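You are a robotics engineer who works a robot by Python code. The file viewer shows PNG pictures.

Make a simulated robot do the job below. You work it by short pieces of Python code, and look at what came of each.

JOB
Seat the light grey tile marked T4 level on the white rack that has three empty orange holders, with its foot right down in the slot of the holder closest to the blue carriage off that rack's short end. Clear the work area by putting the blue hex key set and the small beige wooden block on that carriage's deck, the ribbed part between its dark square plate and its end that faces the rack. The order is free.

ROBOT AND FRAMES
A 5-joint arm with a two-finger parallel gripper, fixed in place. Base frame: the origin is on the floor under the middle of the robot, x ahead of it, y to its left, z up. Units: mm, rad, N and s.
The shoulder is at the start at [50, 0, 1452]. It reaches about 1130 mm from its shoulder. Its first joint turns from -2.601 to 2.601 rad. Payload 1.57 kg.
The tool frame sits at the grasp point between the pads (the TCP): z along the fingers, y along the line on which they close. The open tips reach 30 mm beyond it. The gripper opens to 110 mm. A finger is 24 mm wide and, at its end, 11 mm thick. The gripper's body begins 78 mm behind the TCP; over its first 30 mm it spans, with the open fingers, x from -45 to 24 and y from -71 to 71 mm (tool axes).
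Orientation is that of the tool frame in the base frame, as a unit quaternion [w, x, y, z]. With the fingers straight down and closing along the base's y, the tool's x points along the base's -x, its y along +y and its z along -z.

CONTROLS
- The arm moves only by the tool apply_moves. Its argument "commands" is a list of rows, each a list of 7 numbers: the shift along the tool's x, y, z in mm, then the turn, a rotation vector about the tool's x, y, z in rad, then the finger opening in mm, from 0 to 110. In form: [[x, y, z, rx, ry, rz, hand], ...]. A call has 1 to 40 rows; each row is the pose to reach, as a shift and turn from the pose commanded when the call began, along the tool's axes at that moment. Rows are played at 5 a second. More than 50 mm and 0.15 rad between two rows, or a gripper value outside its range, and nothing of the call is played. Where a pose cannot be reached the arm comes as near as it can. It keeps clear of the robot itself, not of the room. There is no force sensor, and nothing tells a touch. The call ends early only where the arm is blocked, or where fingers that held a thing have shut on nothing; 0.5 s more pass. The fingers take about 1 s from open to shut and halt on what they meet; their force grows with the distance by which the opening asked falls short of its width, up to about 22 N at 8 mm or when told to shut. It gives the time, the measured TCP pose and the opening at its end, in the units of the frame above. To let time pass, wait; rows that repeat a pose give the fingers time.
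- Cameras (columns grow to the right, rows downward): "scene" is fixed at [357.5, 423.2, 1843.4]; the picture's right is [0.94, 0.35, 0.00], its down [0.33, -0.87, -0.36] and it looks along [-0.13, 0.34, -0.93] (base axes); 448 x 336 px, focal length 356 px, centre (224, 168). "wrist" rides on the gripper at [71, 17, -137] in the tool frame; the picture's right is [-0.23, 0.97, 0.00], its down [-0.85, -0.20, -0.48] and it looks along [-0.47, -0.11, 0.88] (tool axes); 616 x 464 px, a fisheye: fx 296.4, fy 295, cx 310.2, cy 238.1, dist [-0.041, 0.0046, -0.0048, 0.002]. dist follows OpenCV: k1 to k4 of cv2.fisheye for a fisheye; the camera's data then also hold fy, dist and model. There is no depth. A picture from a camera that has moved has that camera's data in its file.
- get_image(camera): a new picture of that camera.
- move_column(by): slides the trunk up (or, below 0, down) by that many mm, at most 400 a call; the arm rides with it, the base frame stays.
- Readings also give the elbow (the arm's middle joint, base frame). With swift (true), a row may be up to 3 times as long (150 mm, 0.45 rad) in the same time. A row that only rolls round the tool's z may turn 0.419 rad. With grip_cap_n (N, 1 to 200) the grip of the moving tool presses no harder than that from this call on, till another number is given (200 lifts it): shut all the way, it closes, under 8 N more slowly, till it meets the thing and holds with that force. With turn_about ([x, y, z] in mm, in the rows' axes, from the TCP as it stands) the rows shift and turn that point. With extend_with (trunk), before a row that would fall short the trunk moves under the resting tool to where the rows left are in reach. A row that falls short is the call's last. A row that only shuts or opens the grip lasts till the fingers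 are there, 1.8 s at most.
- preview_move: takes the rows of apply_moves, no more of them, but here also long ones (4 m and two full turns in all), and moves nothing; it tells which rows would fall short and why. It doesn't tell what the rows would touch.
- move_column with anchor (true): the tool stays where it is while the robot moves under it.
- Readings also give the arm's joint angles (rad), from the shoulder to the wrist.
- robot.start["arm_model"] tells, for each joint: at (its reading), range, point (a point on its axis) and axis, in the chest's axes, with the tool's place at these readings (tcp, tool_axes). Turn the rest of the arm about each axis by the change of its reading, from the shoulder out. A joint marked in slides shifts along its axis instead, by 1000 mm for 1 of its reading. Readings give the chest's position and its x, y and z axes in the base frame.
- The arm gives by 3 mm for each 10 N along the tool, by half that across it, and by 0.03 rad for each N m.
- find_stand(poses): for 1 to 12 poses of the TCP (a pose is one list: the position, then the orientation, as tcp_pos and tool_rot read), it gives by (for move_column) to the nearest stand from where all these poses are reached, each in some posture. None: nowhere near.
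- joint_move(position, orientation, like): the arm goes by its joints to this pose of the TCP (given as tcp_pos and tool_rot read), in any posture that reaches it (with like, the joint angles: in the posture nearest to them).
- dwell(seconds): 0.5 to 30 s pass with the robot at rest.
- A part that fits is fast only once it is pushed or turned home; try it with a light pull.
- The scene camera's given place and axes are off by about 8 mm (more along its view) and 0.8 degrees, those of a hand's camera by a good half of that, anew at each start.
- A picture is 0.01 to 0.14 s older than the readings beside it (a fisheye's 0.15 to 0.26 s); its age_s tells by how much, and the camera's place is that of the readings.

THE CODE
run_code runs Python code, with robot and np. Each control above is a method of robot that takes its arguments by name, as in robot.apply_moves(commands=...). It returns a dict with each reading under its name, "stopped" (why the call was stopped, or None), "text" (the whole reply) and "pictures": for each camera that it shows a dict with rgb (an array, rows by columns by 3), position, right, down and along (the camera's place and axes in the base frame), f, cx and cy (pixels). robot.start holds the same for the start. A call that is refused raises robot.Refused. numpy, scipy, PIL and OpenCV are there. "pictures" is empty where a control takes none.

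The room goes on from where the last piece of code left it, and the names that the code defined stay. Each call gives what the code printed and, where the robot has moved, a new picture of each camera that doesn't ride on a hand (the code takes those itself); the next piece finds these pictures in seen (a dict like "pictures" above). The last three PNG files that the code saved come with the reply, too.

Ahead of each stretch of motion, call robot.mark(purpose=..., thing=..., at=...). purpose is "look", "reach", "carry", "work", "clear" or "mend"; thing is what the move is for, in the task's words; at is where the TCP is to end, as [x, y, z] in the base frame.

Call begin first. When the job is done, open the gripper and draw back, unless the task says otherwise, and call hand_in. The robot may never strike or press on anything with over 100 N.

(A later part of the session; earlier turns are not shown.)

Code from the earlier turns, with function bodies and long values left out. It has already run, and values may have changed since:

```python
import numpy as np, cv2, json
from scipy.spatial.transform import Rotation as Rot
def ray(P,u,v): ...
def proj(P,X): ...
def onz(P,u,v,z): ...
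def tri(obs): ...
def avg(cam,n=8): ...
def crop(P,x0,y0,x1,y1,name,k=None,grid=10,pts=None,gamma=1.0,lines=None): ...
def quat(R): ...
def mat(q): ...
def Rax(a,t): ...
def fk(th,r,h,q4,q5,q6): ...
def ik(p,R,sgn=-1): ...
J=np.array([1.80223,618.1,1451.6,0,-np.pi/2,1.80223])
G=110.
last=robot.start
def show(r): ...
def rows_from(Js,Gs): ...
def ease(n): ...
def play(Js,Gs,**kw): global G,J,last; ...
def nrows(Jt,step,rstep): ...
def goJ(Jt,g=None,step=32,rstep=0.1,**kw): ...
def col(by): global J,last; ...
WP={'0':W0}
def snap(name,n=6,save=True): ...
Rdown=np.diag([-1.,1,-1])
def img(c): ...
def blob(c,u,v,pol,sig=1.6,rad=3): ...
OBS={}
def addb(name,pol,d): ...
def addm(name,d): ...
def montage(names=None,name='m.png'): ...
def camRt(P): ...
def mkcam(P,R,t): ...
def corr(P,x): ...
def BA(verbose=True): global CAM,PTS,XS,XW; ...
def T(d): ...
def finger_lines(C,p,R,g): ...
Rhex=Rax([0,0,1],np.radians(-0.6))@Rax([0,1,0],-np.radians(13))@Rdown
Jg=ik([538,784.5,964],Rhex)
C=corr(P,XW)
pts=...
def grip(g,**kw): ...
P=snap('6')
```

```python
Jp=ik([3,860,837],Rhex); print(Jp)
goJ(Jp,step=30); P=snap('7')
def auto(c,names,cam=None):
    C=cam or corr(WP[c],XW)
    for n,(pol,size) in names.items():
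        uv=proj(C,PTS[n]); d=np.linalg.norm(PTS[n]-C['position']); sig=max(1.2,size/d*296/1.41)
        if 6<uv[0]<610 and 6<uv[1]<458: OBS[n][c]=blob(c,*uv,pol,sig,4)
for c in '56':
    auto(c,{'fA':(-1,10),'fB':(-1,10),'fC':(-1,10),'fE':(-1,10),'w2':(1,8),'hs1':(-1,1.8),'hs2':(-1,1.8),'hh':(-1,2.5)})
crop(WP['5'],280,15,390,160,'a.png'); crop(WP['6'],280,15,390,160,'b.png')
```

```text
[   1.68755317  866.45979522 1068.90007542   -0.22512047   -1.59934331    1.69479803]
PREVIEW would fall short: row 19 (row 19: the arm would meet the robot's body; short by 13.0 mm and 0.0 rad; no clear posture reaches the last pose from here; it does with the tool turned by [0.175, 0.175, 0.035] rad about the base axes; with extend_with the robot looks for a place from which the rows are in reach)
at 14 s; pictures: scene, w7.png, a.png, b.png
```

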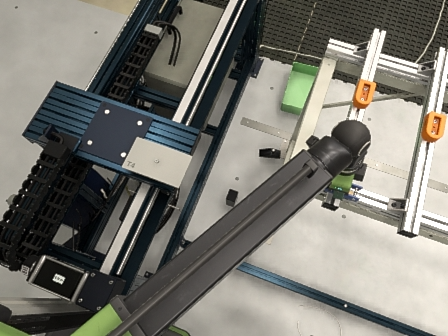

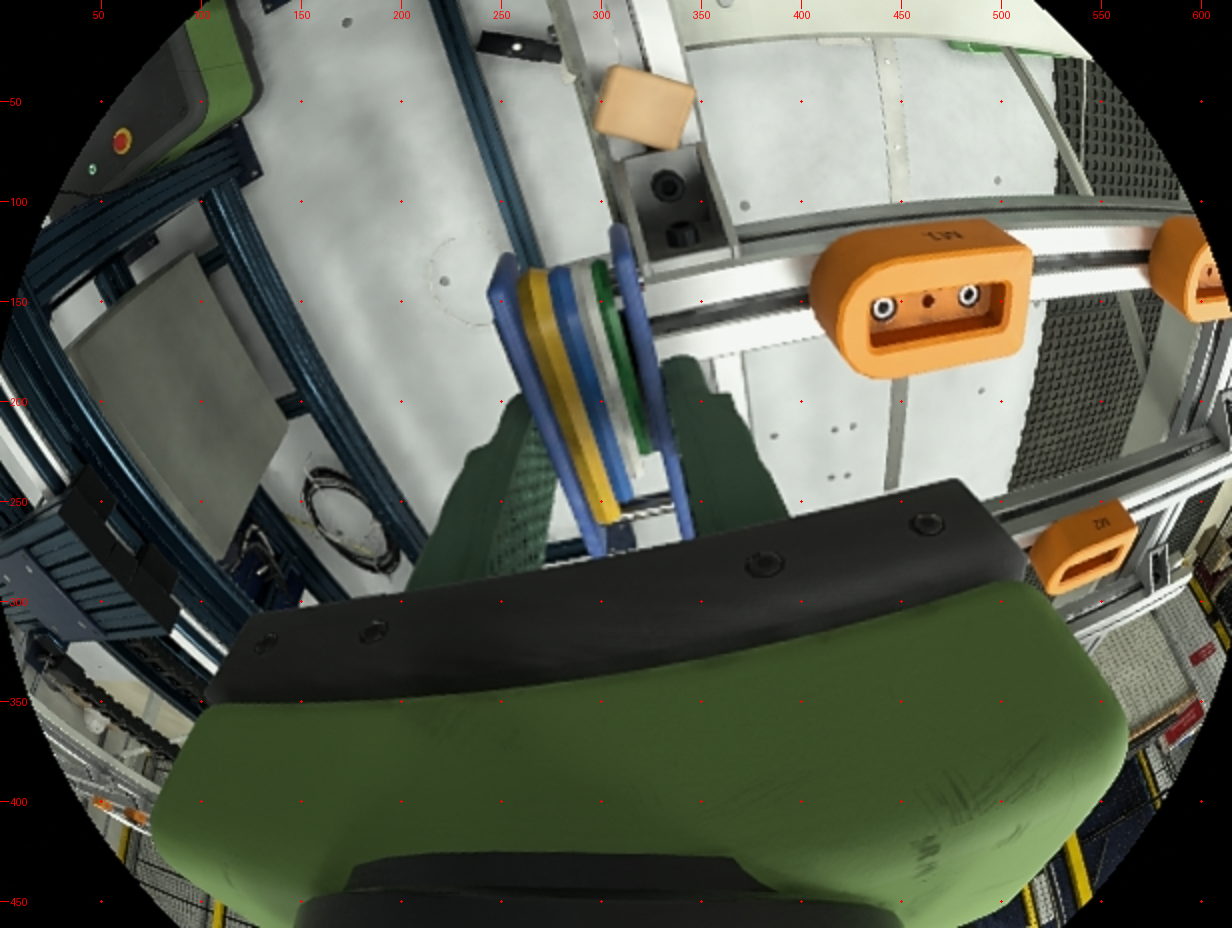

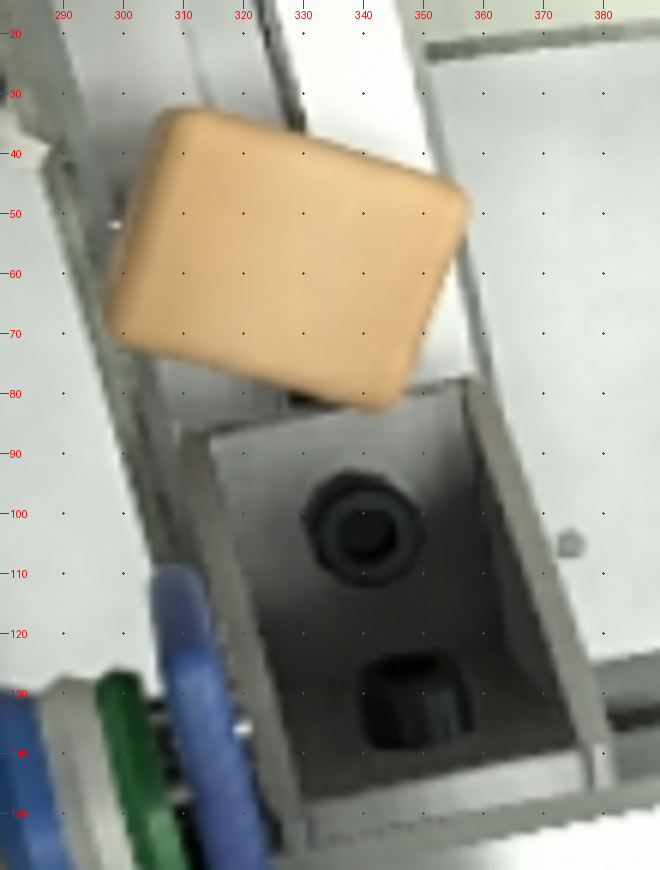

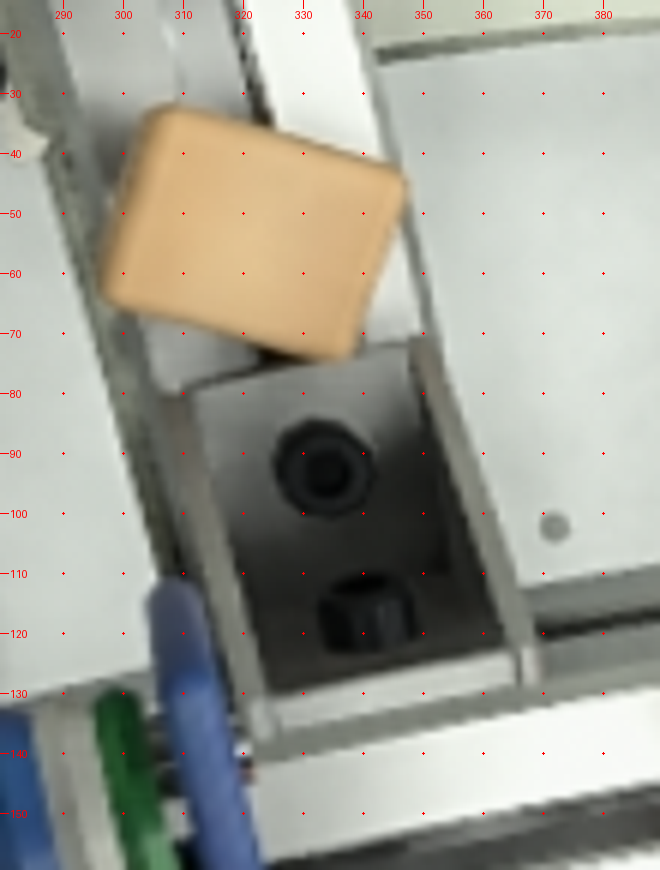

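```python
del WP['7']
import re
def pvJ(Jlist,g=None):
    g=G if g is None else g
    return robot.preview_move(commands=rows_from(Jlist,[g]*len(Jlist)))['text']
def sweep(q4,q6,q5s,th=1.2,r=800):
    J1=np.array([th,r,J[2],q4,q5s[0],q6]); n=16
    L=[J+(J1-J)*t for t in np.arange(1,n+1)/n]+[np.array([th,r,J[2],q4,q,q6]) for q in q5s[1:]]
    t=pvJ(L); m=re.search(r'fall short: row (\d+).*?\((.*?);',t)
    if not m: return 'ok'
    i=int(m.group(1))-1; return (i,L[i][3:].round(2).tolist(),m.group(2))
q5s=-np.r_[1.3,np.arange(1.5,2.0,0.025)]
for q4 in (-1.57,-0.8,-0.225,0,0.8,1.57):
    for q6 in (0,1.7,2.9,-1.6):
        print(q4,q6,sweep(q4,q6,q5s))
```

```text
-1.57 0 (33, [-1.57, -1.92, 0.0], "row 34: the arm would meet the robot's body")
-1.57 1.7 ok
-1.57 2.9 ok
-1.57 -1.6 ok
-0.8 0 (29, [-0.8, -1.82, 0.0], "row 30: the arm would meet the robot's body")
-0.8 1.7 ok
-0.8 2.9 ok
-0.8 -1.6 ok
-0.225 0 (33, [-0.22, -1.92, 0.0], "row 34: the arm would meet the robot's body")
-0.225 1.7 ok
-0.225 2.9 ok
-0.225 -1.6 ok
0 0 (33, [0.0, -1.92, 0.0], "row 34: the arm would meet the robot's body")
0 1.7 ok
0 2.9 ok
0 -1.6 ok
0.8 0 (30, [0.8, -1.85, 0.0], "row 31: the arm would meet the robot's body")
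0.8 1.7 ok
0.8 2.9 ok
0.8 -1.6 ok
1.57 0 (33, [1.57, -1.92, 0.0], "row 34: the arm would meet the robot's body")
1.57 1.7 ok
1.57 2.9 ok
1.57 -1.6 (33, [1.57, -1.92, -1.6], "row 34: the arm can't take that pose from this posture")
at 14 s; pictures: scene
```

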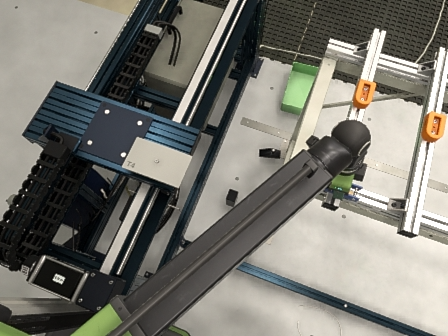

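```python
def test(Jt,n=20):
    Jt=np.array(Jt,float); Jt[2]=J[2]
    L=[J+(Jt-J)*t for t in np.arange(1,n+1)/n]; t=pvJ(L); m=re.search(r'fall short: row (\d+)(.*?)\((.*?);(.*?);',t)
    if not m: return 'ok'
    i=int(m.group(1))-1; return (i,m.group(2),L[i].round(3).tolist(),m.group(3),m.group(4))
for x,y in [(3,860),(3,845),(10,860),(18,860),(25,860),(-20,860),(-50,860),(3,800),(-50,800),(3,700),(-80,700)]:
    print(x,y,test(ik([x,y,837],Rhex)))
```

```text
3 860 (19, ' ', [1.688, 866.46, 1230.9, -0.225, -1.599, 1.695], "row 20: the arm would meet the robot's body", ' short by 13.0 mm and 0.0 rad')
3 845 (19, ' ', [1.69, 851.564, 1230.9, -0.225, -1.6, 1.697], "row 20: the arm would meet the robot's body", ' short by 14.0 mm and 0.0 rad')
10 860 (19, ' ', [1.68, 865.672, 1230.9, -0.225, -1.598, 1.687], "row 20: the arm would meet the robot's body", ' short by 5.0 mm and 0.0 rad')
18 860 ok
25 860 ok
-20 860 (18, ', 20 ', [1.681, 870.821, 1230.9, -0.223, -1.598, 1.689], "row 19: the arm would meet the robot's body", ' short by 8.0 mm and 0.0 rad')
-50 860 (17, ', 19, 20 ', [1.68, 876.505, 1230.9, -0.221, -1.598, 1.687], "row 18: the arm would meet the robot's body", ' short by 5.0 mm and 0.0 rad')
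3 800 (19, ' ', [1.696, 806.899, 1230.9, -0.225, -1.601, 1.703], "row 20: the arm would meet the robot's body", ' short by 19.0 mm and 0.0 rad')
-50 800 (17, ', 19, 20 ', [1.691, 823.41, 1230.9, -0.22, -1.6, 1.698], "row 18: the arm would meet the robot's body", ' short by 15.0 mm and 0.0 rad')
3 700 (18, ', 20 ', [1.681, 717.258, 1230.9, -0.223, -1.598, 1.689], "row 19: the arm would meet the robot's body", ' short by 8.0 mm and 0.0 rad')
-80 700 (16, ', 18, 19, 20 ', [1.713, 750.219, 1230.9, -0.216, -1.605, 1.72], "row 17: the arm would meet the robot's body", ' short by 30.0 mm and 0.0 rad')
at 14 s; pictures: scene
```

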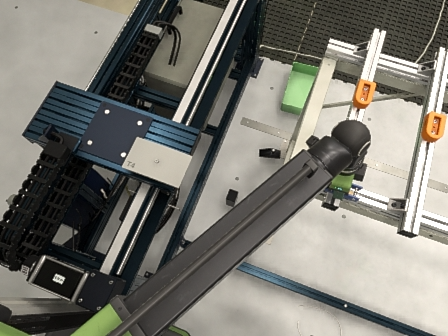

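```python
Jp=ik([20,860,837],Rhex); print(Jp)
robot.mark(purpose='carry',thing='blue hex key set',at=[20,860,837])
goJ(Jp,step=30); P=snap('7')
addm('b1',{'5':(309,31),'6':(305.5,31)}); addm('b2',{'5':(359,46),'6':(348.5,43.5)}); addm('b3',{'5':(346,84),'6':(338,75.7)}); addm('b4',{'5':(297,70.5),'6':(296.2,64)})
addm('bolt1',{'5':(340.2,103.3),'6':(333.6,93)})
montage(['fA','fB','fC','fE','w2','hs1','hs2','hh','b1','b2','b3','b4','bolt1'])
```

```text
[   1.66802452  864.6443041  1068.90007542   -0.22562246   -1.59497914    1.67575664]
t 18.3 stopped None tcp [  18.3  860.1 1001. ] cmd [ 20. 860. 999.] drot [ 0.0051 -0.0017  0.001 ] grip 35.6 q [-1.669, 0.0, 0.0, 0.344, -0.227, -1.59, 1.677] chest [0.2, -0.1, 1231.4]
at 18 s; pictures: scene, w7.png, m.png
```

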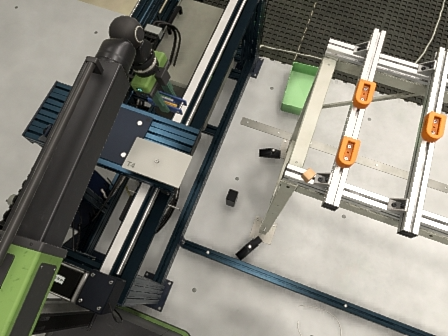

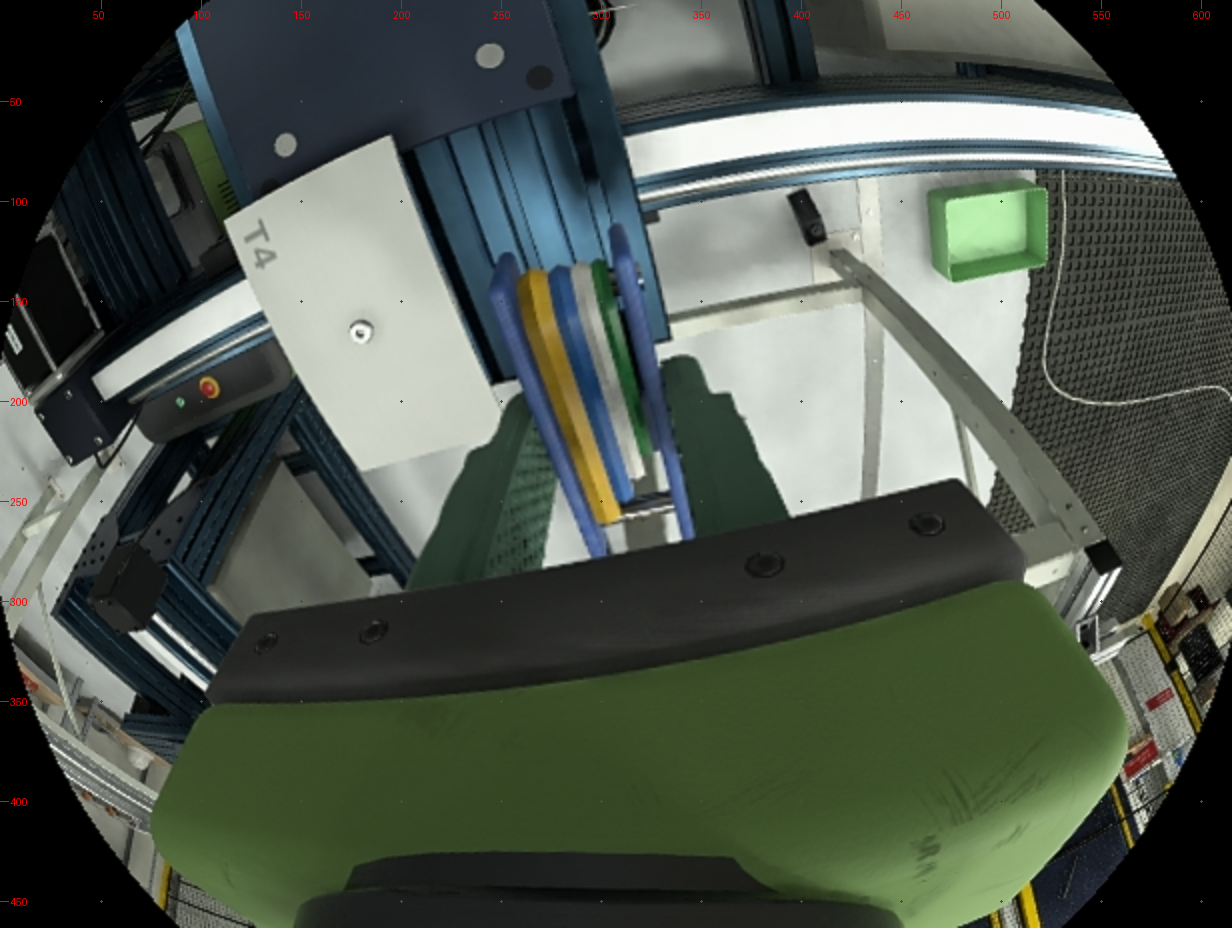

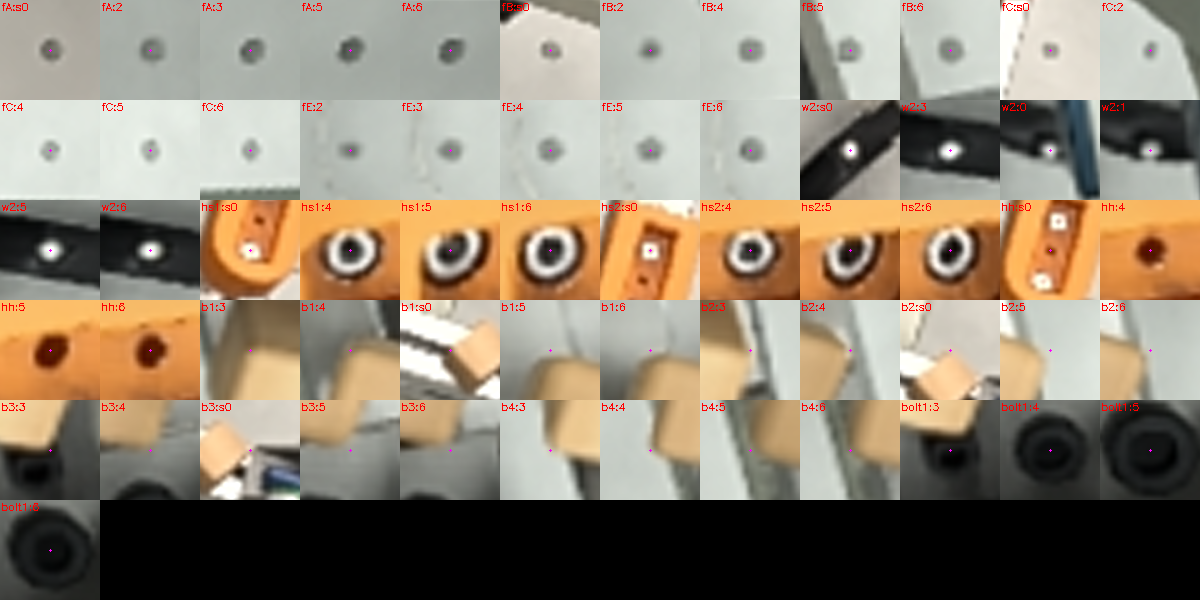

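```python
auto('7',{'pl1':(1,6),'pl2':(1,6.5),'gbtn':(1,12)})
addm('tscrew',{'7':(180,165.3)})
addm('dk1',{'0':(456.3,191.3),'1':(499,228.3),'2':(410,108.2),'s0':(199.2,129)})
addm('dk2',{'0':(449.7,191.5),'1':(492.3,229.2),'2':(398,110.3)})
addb('ph',-1,{'0':(438.3,114.3,2.5),'1':(487.7,128.5,3),'7':(269,38,4.5),'s0':(147.3,119,1.8)})
crop(WP['7'],100,10,350,250,'a.png',gamma=0.8)
BA()
```

```text
cost 77.34508910178596 scene [  3.2458  -2.3816 -11.1173  -0.013   -0.0017  -0.0023] wrist [ 3.6546  5.4976  1.9207 -0.0017  0.0027  0.0089]
0 [ 0.0737  0.3361  0.3745 -0.0016  0.0004  0.0002]
1 [ 0.8015  0.307  -0.134  -0.0015  0.0014  0.0007]
2 [-1.5337 -0.9657 -0.3211  0.0009 -0.0024 -0.001 ]
3 [ 0.1891 -0.2128  0.0127  0.0008  0.002  -0.0009]
4 [ 0.0716 -0.3694 -0.2562  0.0003 -0.0009  0.0002]
5 [ 1.4636  1.8879 -0.9596  0.0017 -0.0002 -0.    ]
6 [-1.6718 -0.3769  1.2037 -0.0016 -0.0003  0.001 ]
7 [ 0.0803  0.0051 -0.0231  0.001  -0.0003  0.0002]
mount [  66.1   18.4 -138.5] [array([ 1.3, -0.3]), array([-0.5,  0.8])]
fA [202.5 418.1  -0.5] {'s0': 0.3, '2': 0.1, '3': 0.0, '5': 0.4, '6': 0.0}
fB [ 801.8 1037.5    0.1] {'s0': 0.1, '2': 0.1, '4': 0.2, '5': 0.3, '6': 0.1}
fC [ 801.6 1655.9   -0. ] {'s0': 0.1, '2': 0.1, '4': 0.2, '5': 0.2, '6': 0.1}
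fD [ 201.  1656.4   -0.2] {'s0': 0.1, '2': 0.1}
fE [802.1 417.3  -0. ] {'2': 0.1, '3': 0.1, '4': 0.1, '5': 0.1, '6': 0.1}
fF [1401.4  414.8   -0.1] {'3': 0.3, '4': 0.3}
w1 [903.7 606.5  48.5] {'s0': 0.2, '2': 0.3, '3': 0.1}
w2 [388.1 705.   59.8] {'s0': 0.0, '3': 0.1, '0': 0.2, '1': 0.1, '5': 0.2, '6': 0.1}
w3 [ 338.3 1242.1   63.3] {'s0': 0.3, '2': 0.2}
pl1 [-93.6 717.5 811.2] {'s0': 0.1, '0': 0.1, '1': 0.1, '7': 0.1}
pl2 [-93.7 837.5 811.3] {'s0': 0.2, '0': 0.1, '1': 0.0, '7': 0.2}
pl3 [-213.7  837.5  811.1] {'s0': 0.2, '0': 0.1, '1': 0.1}
pl4 [-213.8  717.4  811.1] {'s0': 0.1, '0': 0.0, '1': 0.0}
ms1 [-25.2 355.  770.3] {'s0': 0.4, '0': 0.0, '1': 0.2, '2': 0.2}
ms2 [-25.2 280.6 770. ] {'s0': 0.3, '0': 0.1, '1': 0.3, '2': 0.3}
ms3 [ 33.7 279.2 770.3] {'s0': 0.1, '0': 0.0, '1': 0.2, '2': 0.2}
ms4 [ 34.1 355.5 770.1] {'s0': 0.2, '2': 0.2}
gbtn [208.8 -52.8 266. ] {'0': 0.2, '2': 0.0, '3': 0.2, '7': 0.2}
rs1 [425.6 870.  845.5] {'s0': 0.1, '3': 0.0}
rs2 [ 426.  1252.1  845.5] {'s0': 0.3, '3': 0.1, '2': 0.1, '0': 0.2}
tscrew [ 23.2 726.5 837. ] {'s0': 0.1, '2': 0.3, '7': 0.2}
tA [-72.2 673.1 830. ] {'s0': 0.3, '0': 0.3, '1': 0.3, '2': 0.1}
tB [-71.7 782.5 830.1] {'s0': 0.4, '0': 0.5, '1': 0.5}
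tC [118.7 781.4 830.1] {'s0': 0.4, '2': 0.1}
tD [118.7 673.2 829.7] {'s0': 0.4, '0': 0.3, '2': 0.3}
hs1 [545.3 887.5 940.4] {'s0': 0.2, '4': 0.1, '5': 0.2, '6': 0.2}
hs2 [545.2 926.5 940.3] {'s0': 0.1, '4': 0.1, '5': 0.2, '6': 0.1}
hh [545.2 907.  940.7] {'s0': 0.1, '4': 0.1, '5': 0.1, '6': 0.0}
b1 [445.9 812.5 917.2] {'3': 0.8, '4': 0.6, 's0': 0.9, '5': 0.4, '6': 0.7}
b2 [460.1 837.4 916.9] {'3': 1.3, '4': 0.4, 's0': 0.6, '5': 0.3, '6': 0.3}
b3 [481.8 825.5 917.1] {'3': 0.3, '4': 0.6, 's0': 0.5, '5': 0.0, '6': 0.4}
b4 [467.2 800.6 917.1] {'3': 0.4, '4': 0.6, '5': 0.2, '6': 0.1}
bolt1 [499.  821.7 897.1] {'3': 0.3, '4': 0.3, '5': 0.1, '6': 0.2}
beamc1 [523.3 748.8 927.7] {'3': 0.1, '4': 0.1}
beamc2 [559.9 749.4 929.7] {'3': 0.2, '4': 0.2}
dk1 [ 98.  887.7 802.6] {'0': 0.5, '1': 0.7, '2': 0.5, 's0': 0.3}
dk2 [ 98.1 872.2 800. ] {'0': 0.2, '1': 0.6, '2': 0.4}
ph [-74.8 857.6 814. ] {'0': 0.1, '1': 0.4, '7': 0.3, 's0': 4.7}
at 18 s; pictures: a.png
```

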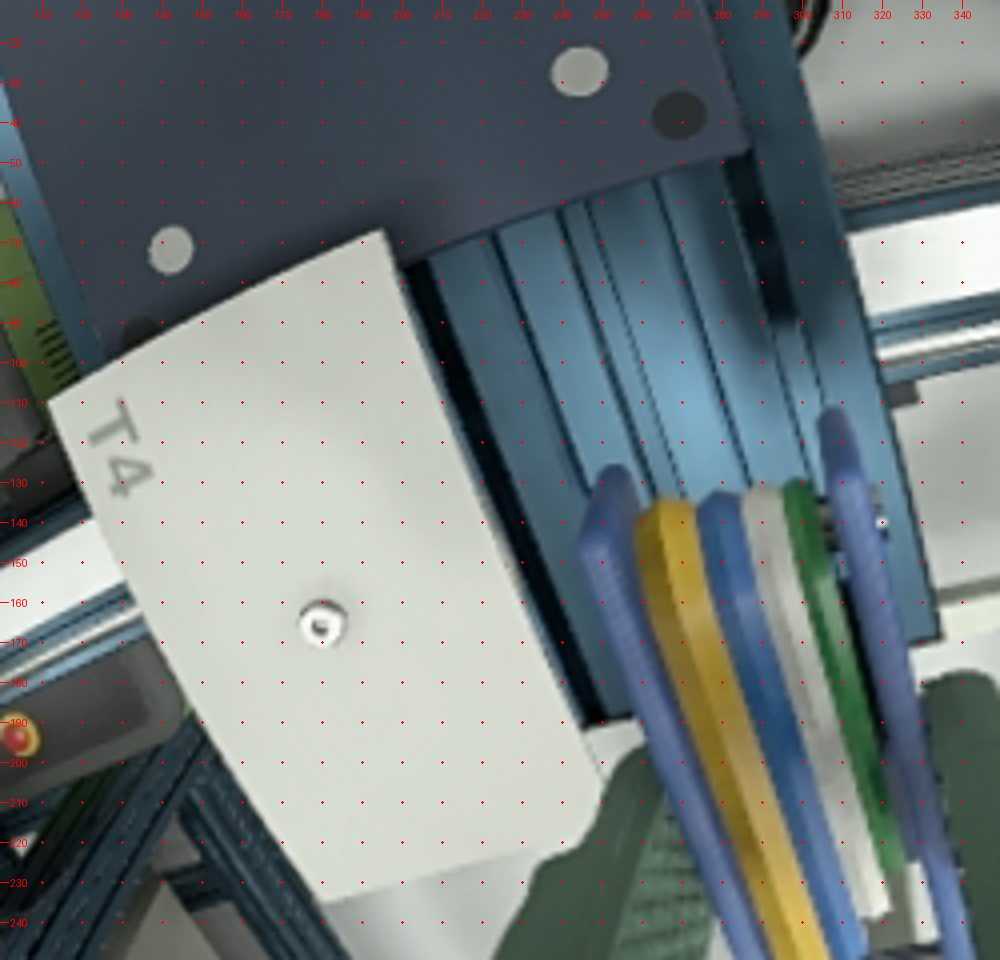

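```python
del OBS['ph']['s0']
addm('tA',{'7':(111,109.3)}); addm('tB',{'7':(195.3,66.3)}); addm('tD',{'7':(180.5,235.3)}); addm('dk1',{'7':(333.7,168.3)})
col(836.5-fk(*J)[0][2]); P=snap('8')
```

```text
t 20.6 stopped None tcp [ 17.7 859.4 839.1] cmd [ 20.  860.  836.5] drot [ 0.0031 -0.0057  0.0008] grip 35.7 q [-1.67, 0.0, 0.0, 0.344, -0.23, -1.593, 1.679] chest [-0.2, -0.8, 1071.1]
at 21 s; pictures: scene, w8.png
```

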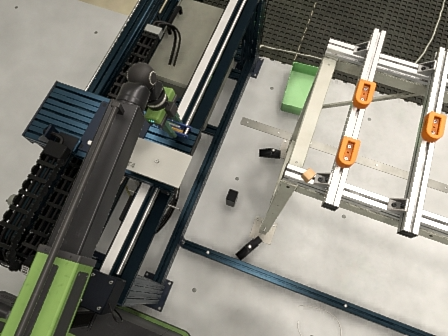

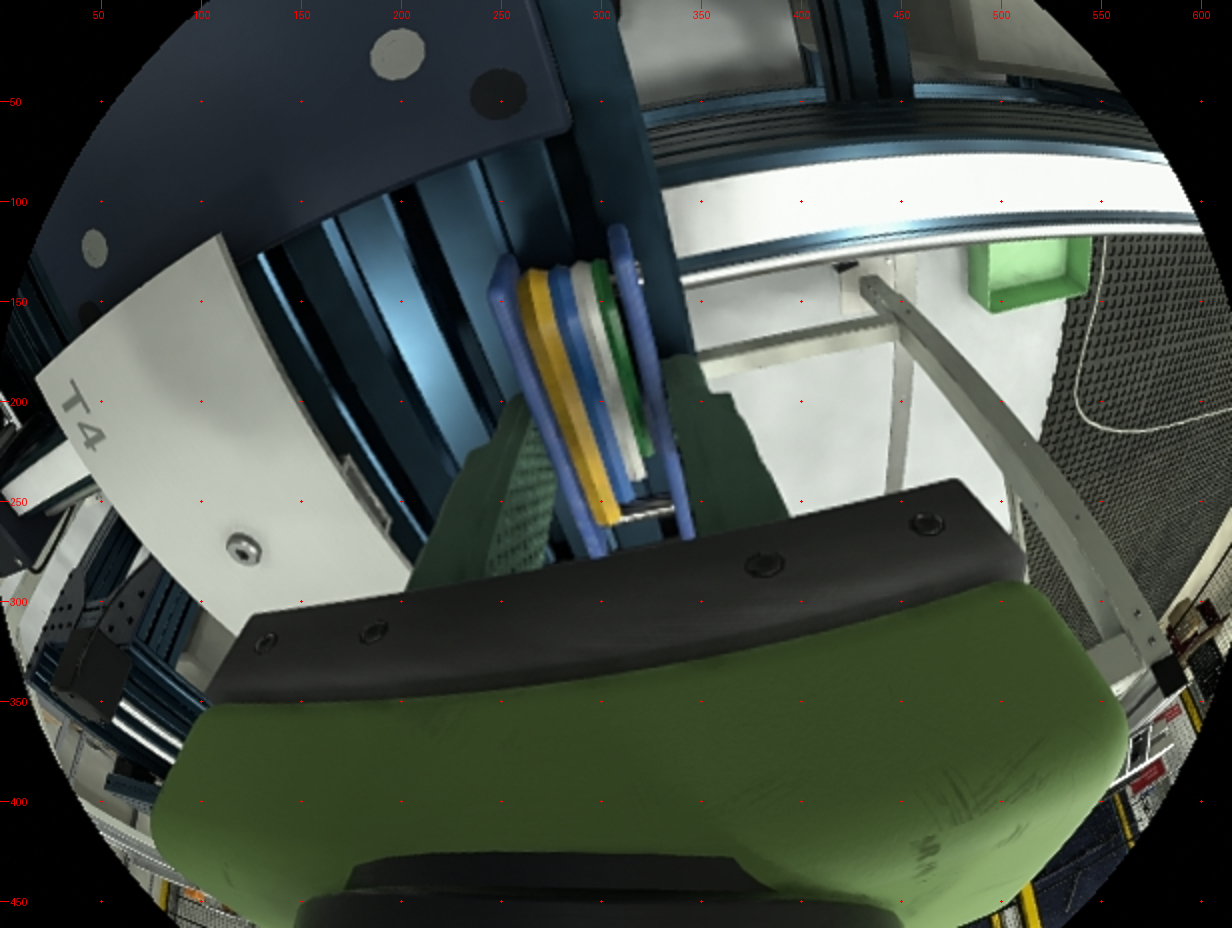

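```python
robot.mark(purpose='clear',thing='blue hex key set',at=[20,860,990])
grip(52); P=snap('9',n=12)
crop(P,140,195,230,310,'a.png',gamma=0.6)
C=corr(P,XW)
for p in [(174,227),(196,258),(193,266)]:
    for z in (803,815): print(p,onz(C,*p,z).round(1))
```

```text
t 21.4 stopped stopped in row 1: the arm was blocked; the commanded pose is now the measured one tcp [ 17.8 859.5 837.2] cmd [ 20.  860.  836.5] drot [ 0.0014 -0.0017 -0.0015] grip 47.7 q [-1.67, 0.0, 0.0, 0.346, -0.227, -1.595, 1.677] chest [0.5, -0.8, 1068.9]
time_s: 21.4
tcp_pos: [17.8, 859.5, 837.2]
tool_rot: [0.114, 0.006, 0.993, 0.0]
grip_width: 47.7
joint angles: [-1.67, 0.0, 0.0, 0.346, -0.227, -1.595, 1.677]
elbow: [-27.2, 761.3, 1065.2]
joints allow a turn about the tool's z of: [1.222, -4.538]
trunk travel left (down, up): [-564.0, 406.0]
chest position: [0.5, -0.8, 1068.9]
chest axes: [[1.0, 0.0, 0.0003], [0.0, 1.0, 0.0001], [-0.0003, -0.0001, 1.0]]
stopped in row 1: the arm was blocked; the commanded pose is now the measured one
(174, 227) [ 19.5 766.6 803. ]
(174, 227) [ 11.9 775.4 815. ]
(196, 258) [ 51.8 767.8 803. ]
(196, 258) [ 41.8 776.5 815. ]
(193, 266) [ 59.1 760.8 803. ]
(193, 266) [ 48.5 770.  815. ]
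at 21 s; pictures: scene, w9.png, a.png
```

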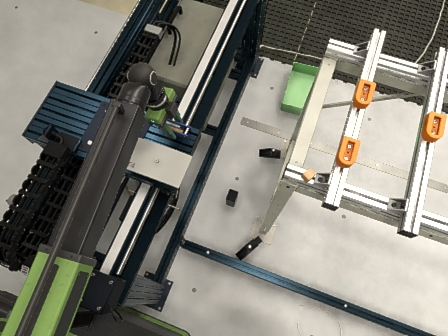

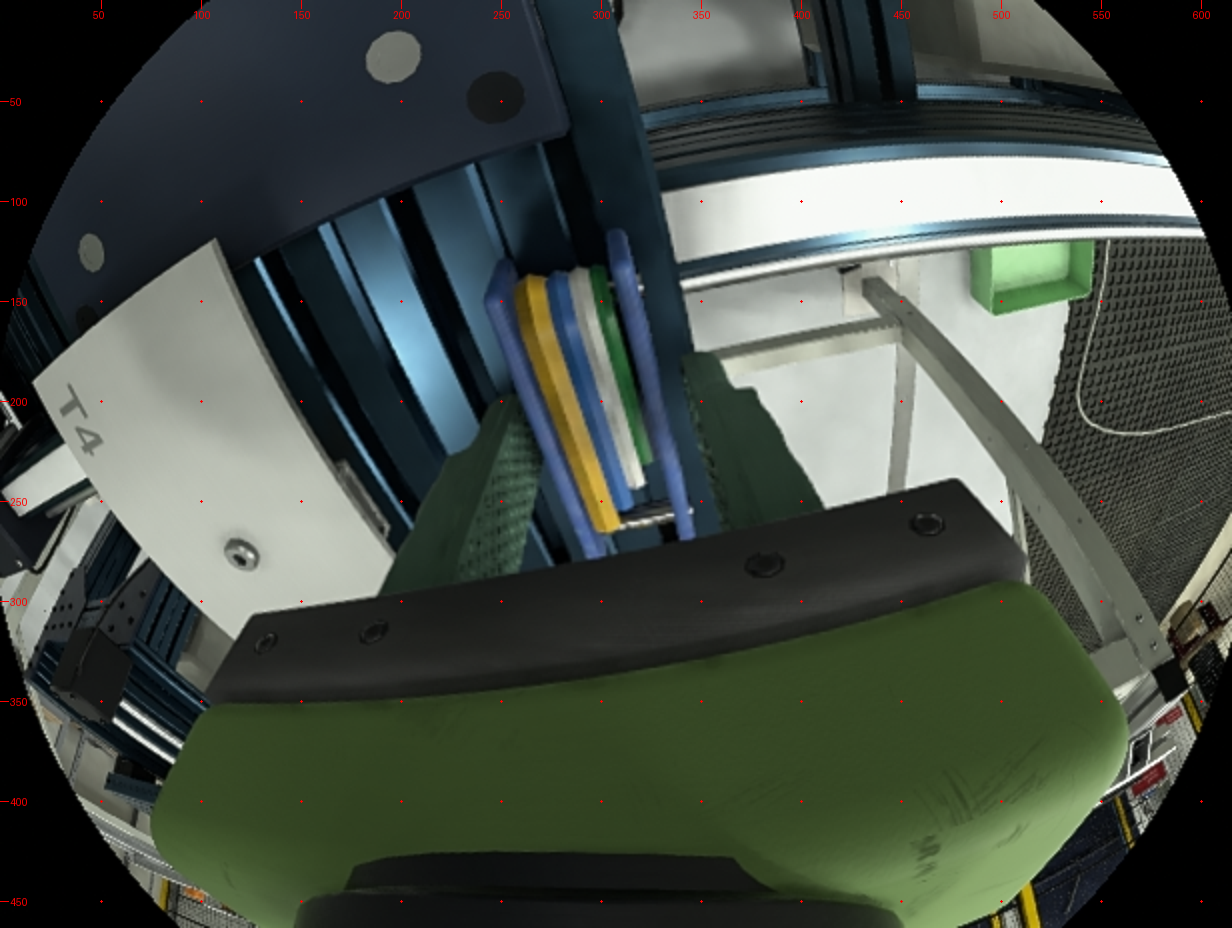

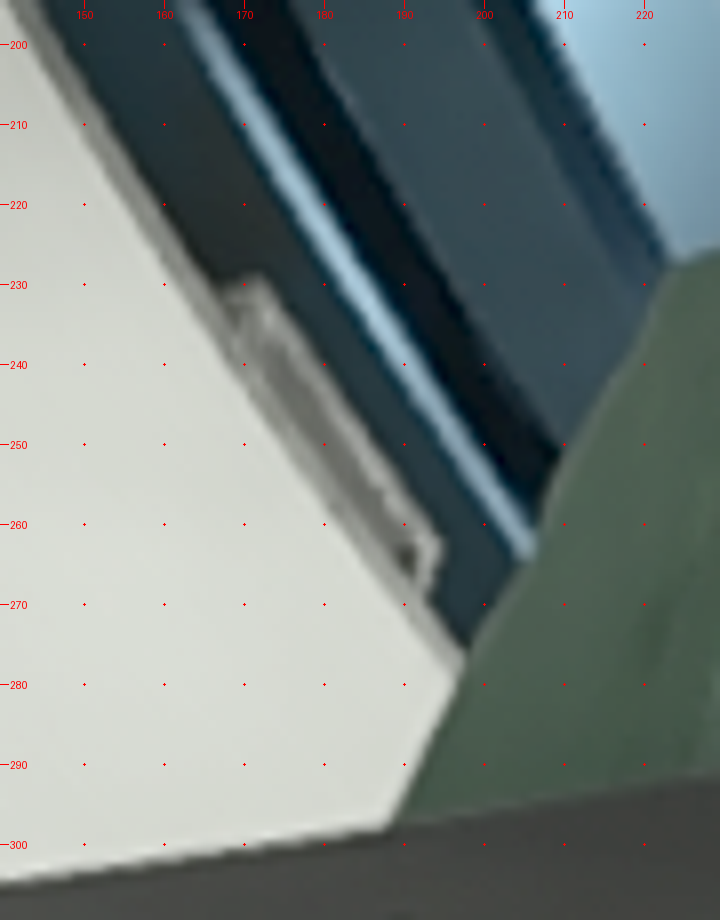

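```python
J=np.array([1.670,865.2,1068.9,-0.227,-1.595,1.677]); G=48.
col(150); snap('10',save=False)
def toolR(az_x,tilt):
    # tool down, tool -x toward azimuth az_x, fingers leaning toward it by tilt
    return Rax([0,0,1],az_x)@Rax([0,1,0],-tilt)@Rdown
Rb=toolR(np.radians(60.3),np.radians(4.5)); pb=np.array([462.7,817.3,905.5])-30*Rb[:,2]
Jb=ik(pb,Rb); print(Jb,pb)
print([onz(CAM['5'],*p,892).round(1) for p in [(310,86),(315,86),(357,77),(361,77)]])
robot.mark(purpose='reach',thing='small beige wooden block',at=pb.round().tolist())
goJ(Jb,42,step=30,rstep=0.1); P=snap('11')
```

```text
t 23.6 stopped None tcp [ 18.6 861.4 986.2] cmd [ 18.6 860.5 987.1] drot [ 0.0047 -0.0043  0.0002] grip 47.7 q [-1.67, 0.0, 0.0, 0.344, -0.23, -1.592, 1.679] chest [-0.2, -0.1, 1217.3]
[   1.10478432  894.40843802 1172.67384544   -0.00411819   -1.49236433    0.05251236] [461.53380283 815.25543871 935.40752001]
[array([483.7, 805.5, 892. ]), array([484.5, 808.7, 892. ]), array([484., 837., 892.]), array([484.5, 839.6, 892. ])]
PREVIEW would fall short: row 11, 12, 13, 14, 15, 16 (row 11: the arm is stretched; short by 24.0 mm and 0.052 rad; another posture of the arm reaches the last pose; with extend_with the robot looks for a place from which the rows are in reach)
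at 24 s; pictures: scene, w11.png
```

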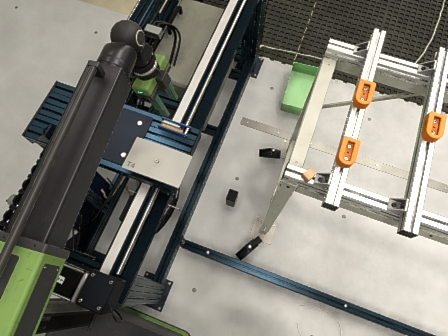

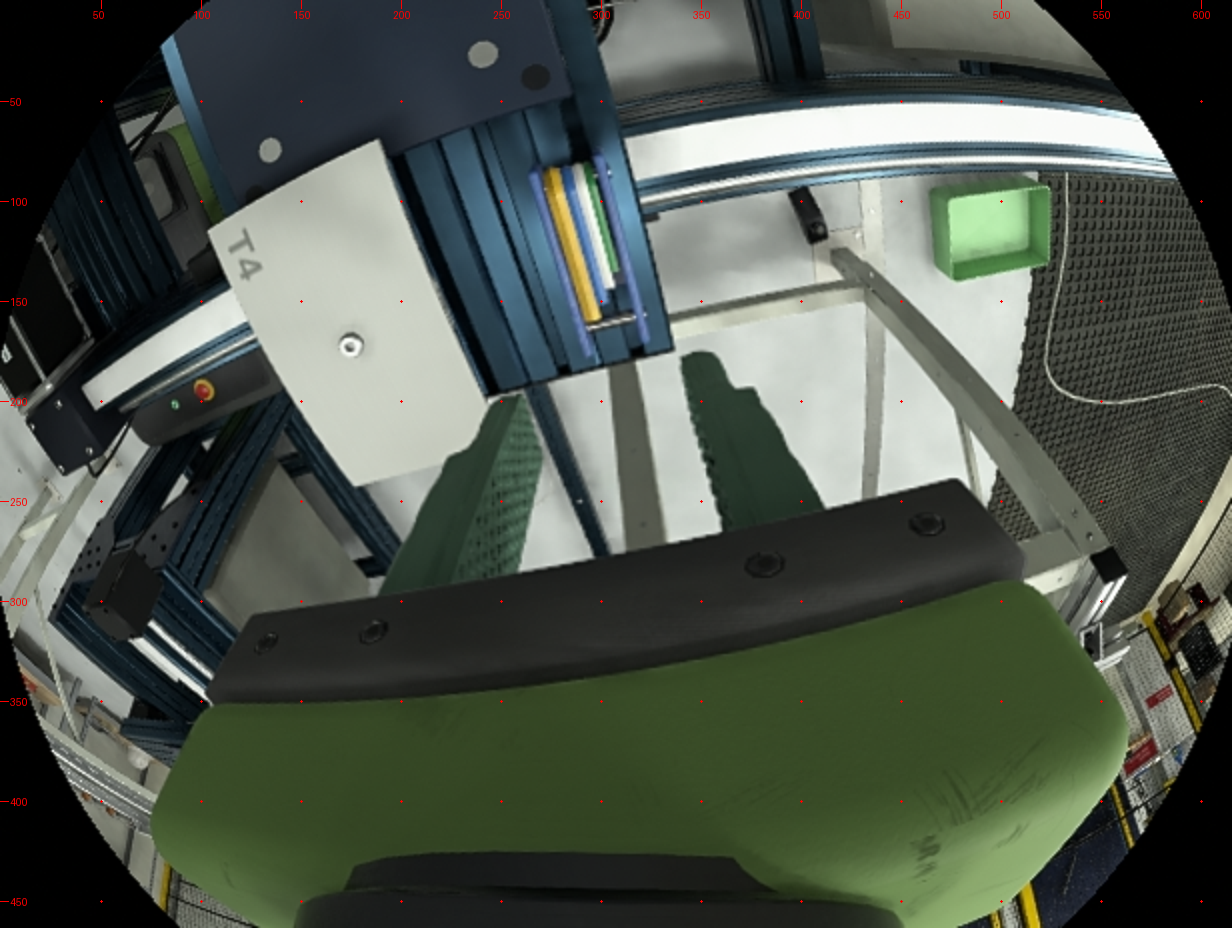

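```python
del WP['11']
REF=[np.zeros(3),np.zeros(3)]  # offset of true commanded pose from fk(J): dp, drot (base axes)
def rows_from(Js,Gs):
    p0,Rr=fk(*J); p0=p0+REF[0]; Rr=Rot.from_rotvec(REF[1]).as_matrix()@Rr; rows=[]
    for j,g in zip(Js,Gs):
        p,R=fk(*j); rows.append([*map(float,Rr.T@(p-p0)),*map(float,Rot.from_matrix(Rr.T@R).as_rotvec()),float(g)])
    return rows
print(test(Jb))
for dz in (-4,-3,-2,-1.5,-1,-0.5,0.5,1,1.5,2,3,4):
    j=J.copy(); j[2]+=dz; print(dz,pvJ([j])[:110])
for ry in (-0.008,-0.006,-0.004,-0.002,0,0.002,0.004):
    REF[1]=np.array([0,ry,0]); print(ry,test(Jb),test(Jb,16))
REF[1]=np.zeros(3)
```

```text
(15, ', 17, 18, 19 ', [1.218, 888.567, 1218.9, -0.049, -1.513, 0.377], 'row 16: the arm is stretched', ' short by 22.0 mm and 0.052 rad')
-4 would fall short: row 1 (row 1: the arm is stretched; short by 4.0 mm and 0.0 rad; no clear posture reaches th
-3 every row is in reach
-2 every row is in reach
-1.5 every row is in reach
-1 every row is in reach
-0.5 every row is in reach
0.5 every row is in reach
1 every row is in reach
1.5 every row is in reach
2 every row is in reach
3 would fall short: row 1 (row 1: the arm is stretched; short by 3.0 mm and 0.0 rad; no clear posture reaches th
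4 would fall short: row 1 (row 1: the arm is stretched; short by 4.0 mm and 0.0 rad; no clear posture reaches th
-0.008 ok ok
-0.006 ok ok
-0.004 ok ok
-0.002 ok (15, ' ', [1.105, 894.408, 1218.9, -0.004, -1.492, 0.053], 'row 16: joint 2 at its end (1 is at the shoulder)', ' short by 10.0 mm and 0.017 rad')
0 (15, ', 17, 18, 19 ', [1.218, 888.567, 1218.9, -0.049, -1.513, 0.377], 'row 16: the arm is stretched', ' short by 22.0 mm and 0.052 rad') (13, ', 16 ', [1.175, 890.757, 1218.9, -0.032, -1.505, 0.256], 'row 14: joint 2 at its end (1 is at the shoulder)', ' short by 10.0 mm and 0.017 rad')
0.002 (13, ', 15, 16, 17, 18, 19, 20 ', [1.274, 885.646, 1218.9, -0.071, -1.523, 0.54], 'row 14: the arm is stretched', ' short by 12.0 mm and 0.035 rad') (13, ', 15, 16 ', [1.175, 890.757, 1218.9, -0.032, -1.505, 0.256], 'row 14: joint 2 at its end (1 is at the shoulder)', ' short by 30.0 mm and 0.07 rad')
0.004 (12, ', 14, 15, 16, 17, 18, 19, 20 ', [1.303, 884.185, 1218.9, -0.082, -1.528, 0.621], 'row 13: the arm is stretched', ' short by 11.0 mm and 0.035 rad') (12, ', 14, 15, 16 ', [1.211, 888.932, 1218.9, -0.046, -1.512, 0.357], 'row 13: the arm is stretched', ' short by 28.0 mm and 0.07 rad')
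at 24 s; pictures: scene
```

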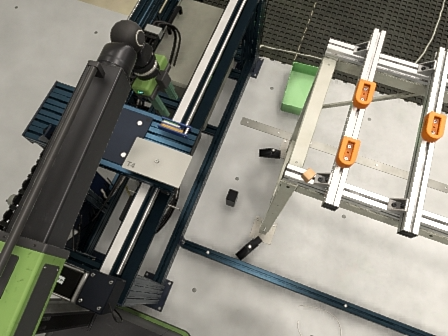

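```python
def sync():
    REF[1]=Rot.from_matrix(mat(last['tool_rot'])@fk(*J)[1].T).as_rotvec()
_play=play
def play(Js,Gs,**kw):
    r=_play(Js,Gs,**kw)
    if r is None: raise RuntimeError('preview refused')
    REF[0]=np.zeros(3); REF[1]=np.zeros(3); return r
sync()
goJ(Jb,42,step=30,rstep=0.1); P=snap('11')
C=corr(P,XW)
crop(P,150,40,480,300,'a.png',grid=20,pts=proj(C,np.array([PTS[n] for n in ('b1','b2','b3','b4','beamc1','beamc2','hs1','hs2','bolt1','rs1')])))
```

```text
t 27.2 stopped None tcp [459.8 815.2 980.7] cmd [461.5 815.3 981.6] drot [-0.004  -0.0002  0.0046] grip 41.7 q [-1.105, 0.0, 0.0, 0.375, -0.005, -1.496, 0.049] chest [-0.1, -0.0, 1217.5]
at 27 s; pictures: scene, w11.png, a.png
```

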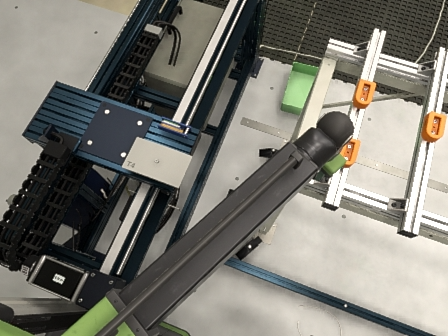

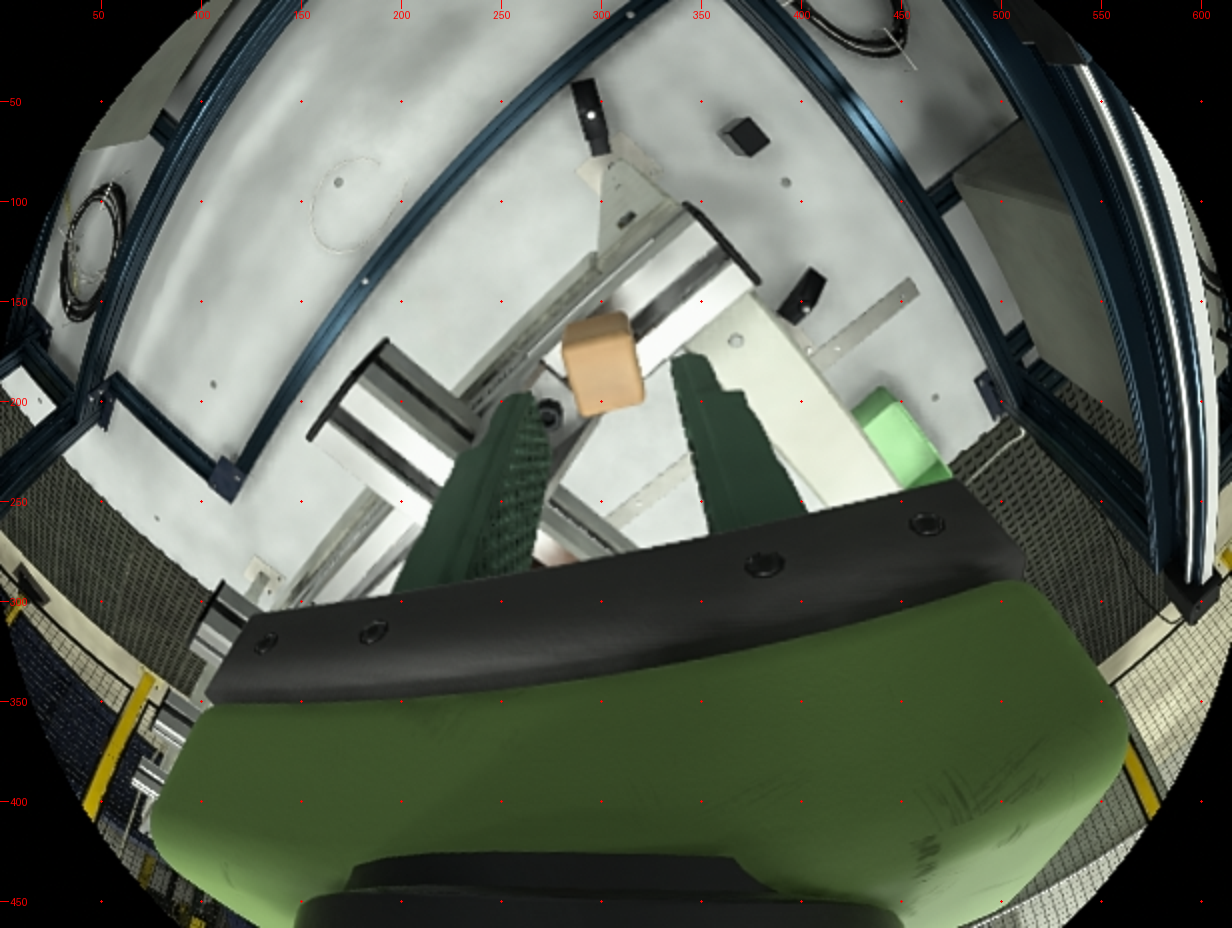

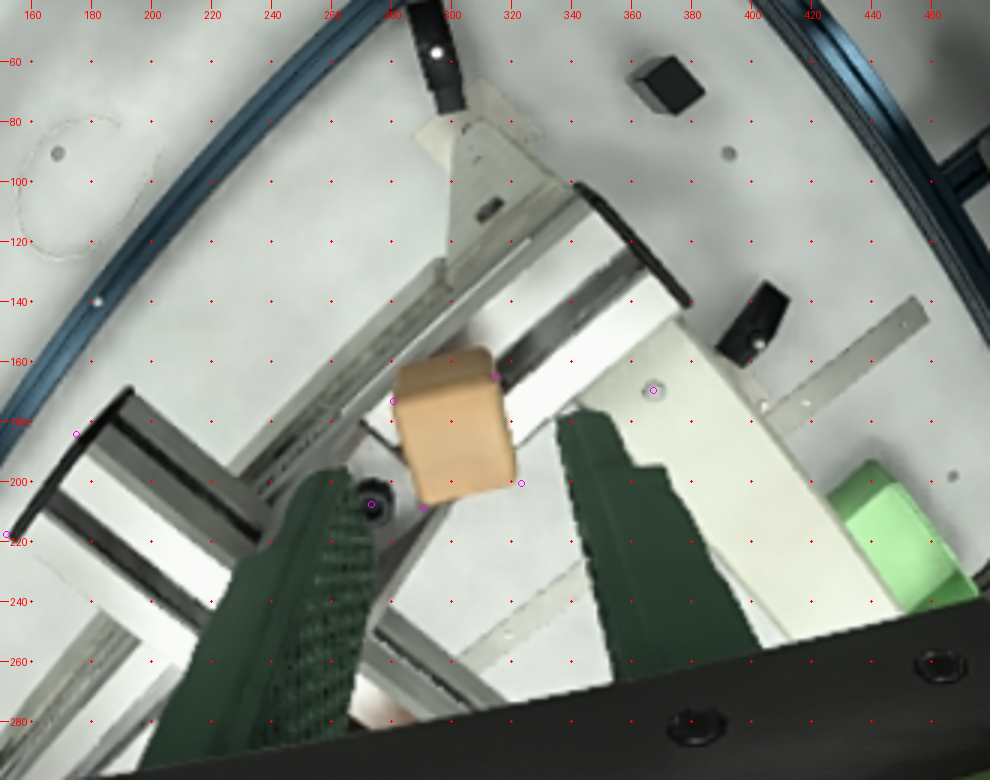

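```python
J[2]=1217.7
col(-45.2); snap('12',save=False)
crop(WP['12'],200,130,420,300,'a.png',grid=20)
if not last['stopped']:
    grip(0,grip_cap_n=14); snap('13',save=False); crop(WP['13'],200,130,420,300,'b.png',grid=20)
```

```text
t 28.3 stopped None tcp [459.4 814.4 935.9] cmd [461.5 815.3 935.2] drot [-0.004  -0.0002  0.0046] grip 41.7 q [-1.107, 0.0, 0.0, 0.375, -0.005, -1.496, 0.051] chest [0.3, 0.7, 1172.6]
t 29.4 stopped None tcp [459.1 814.5 936.1] cmd [461.5 815.3 935.2] drot [-0.0047 -0.003   0.0045] grip 25.3 q [-1.107, 0.0, 0.0, 0.375, -0.007, -1.496, 0.051] chest [0.3, 0.7, 1172.8]
at 29 s; pictures: scene, a.png, b.png
```

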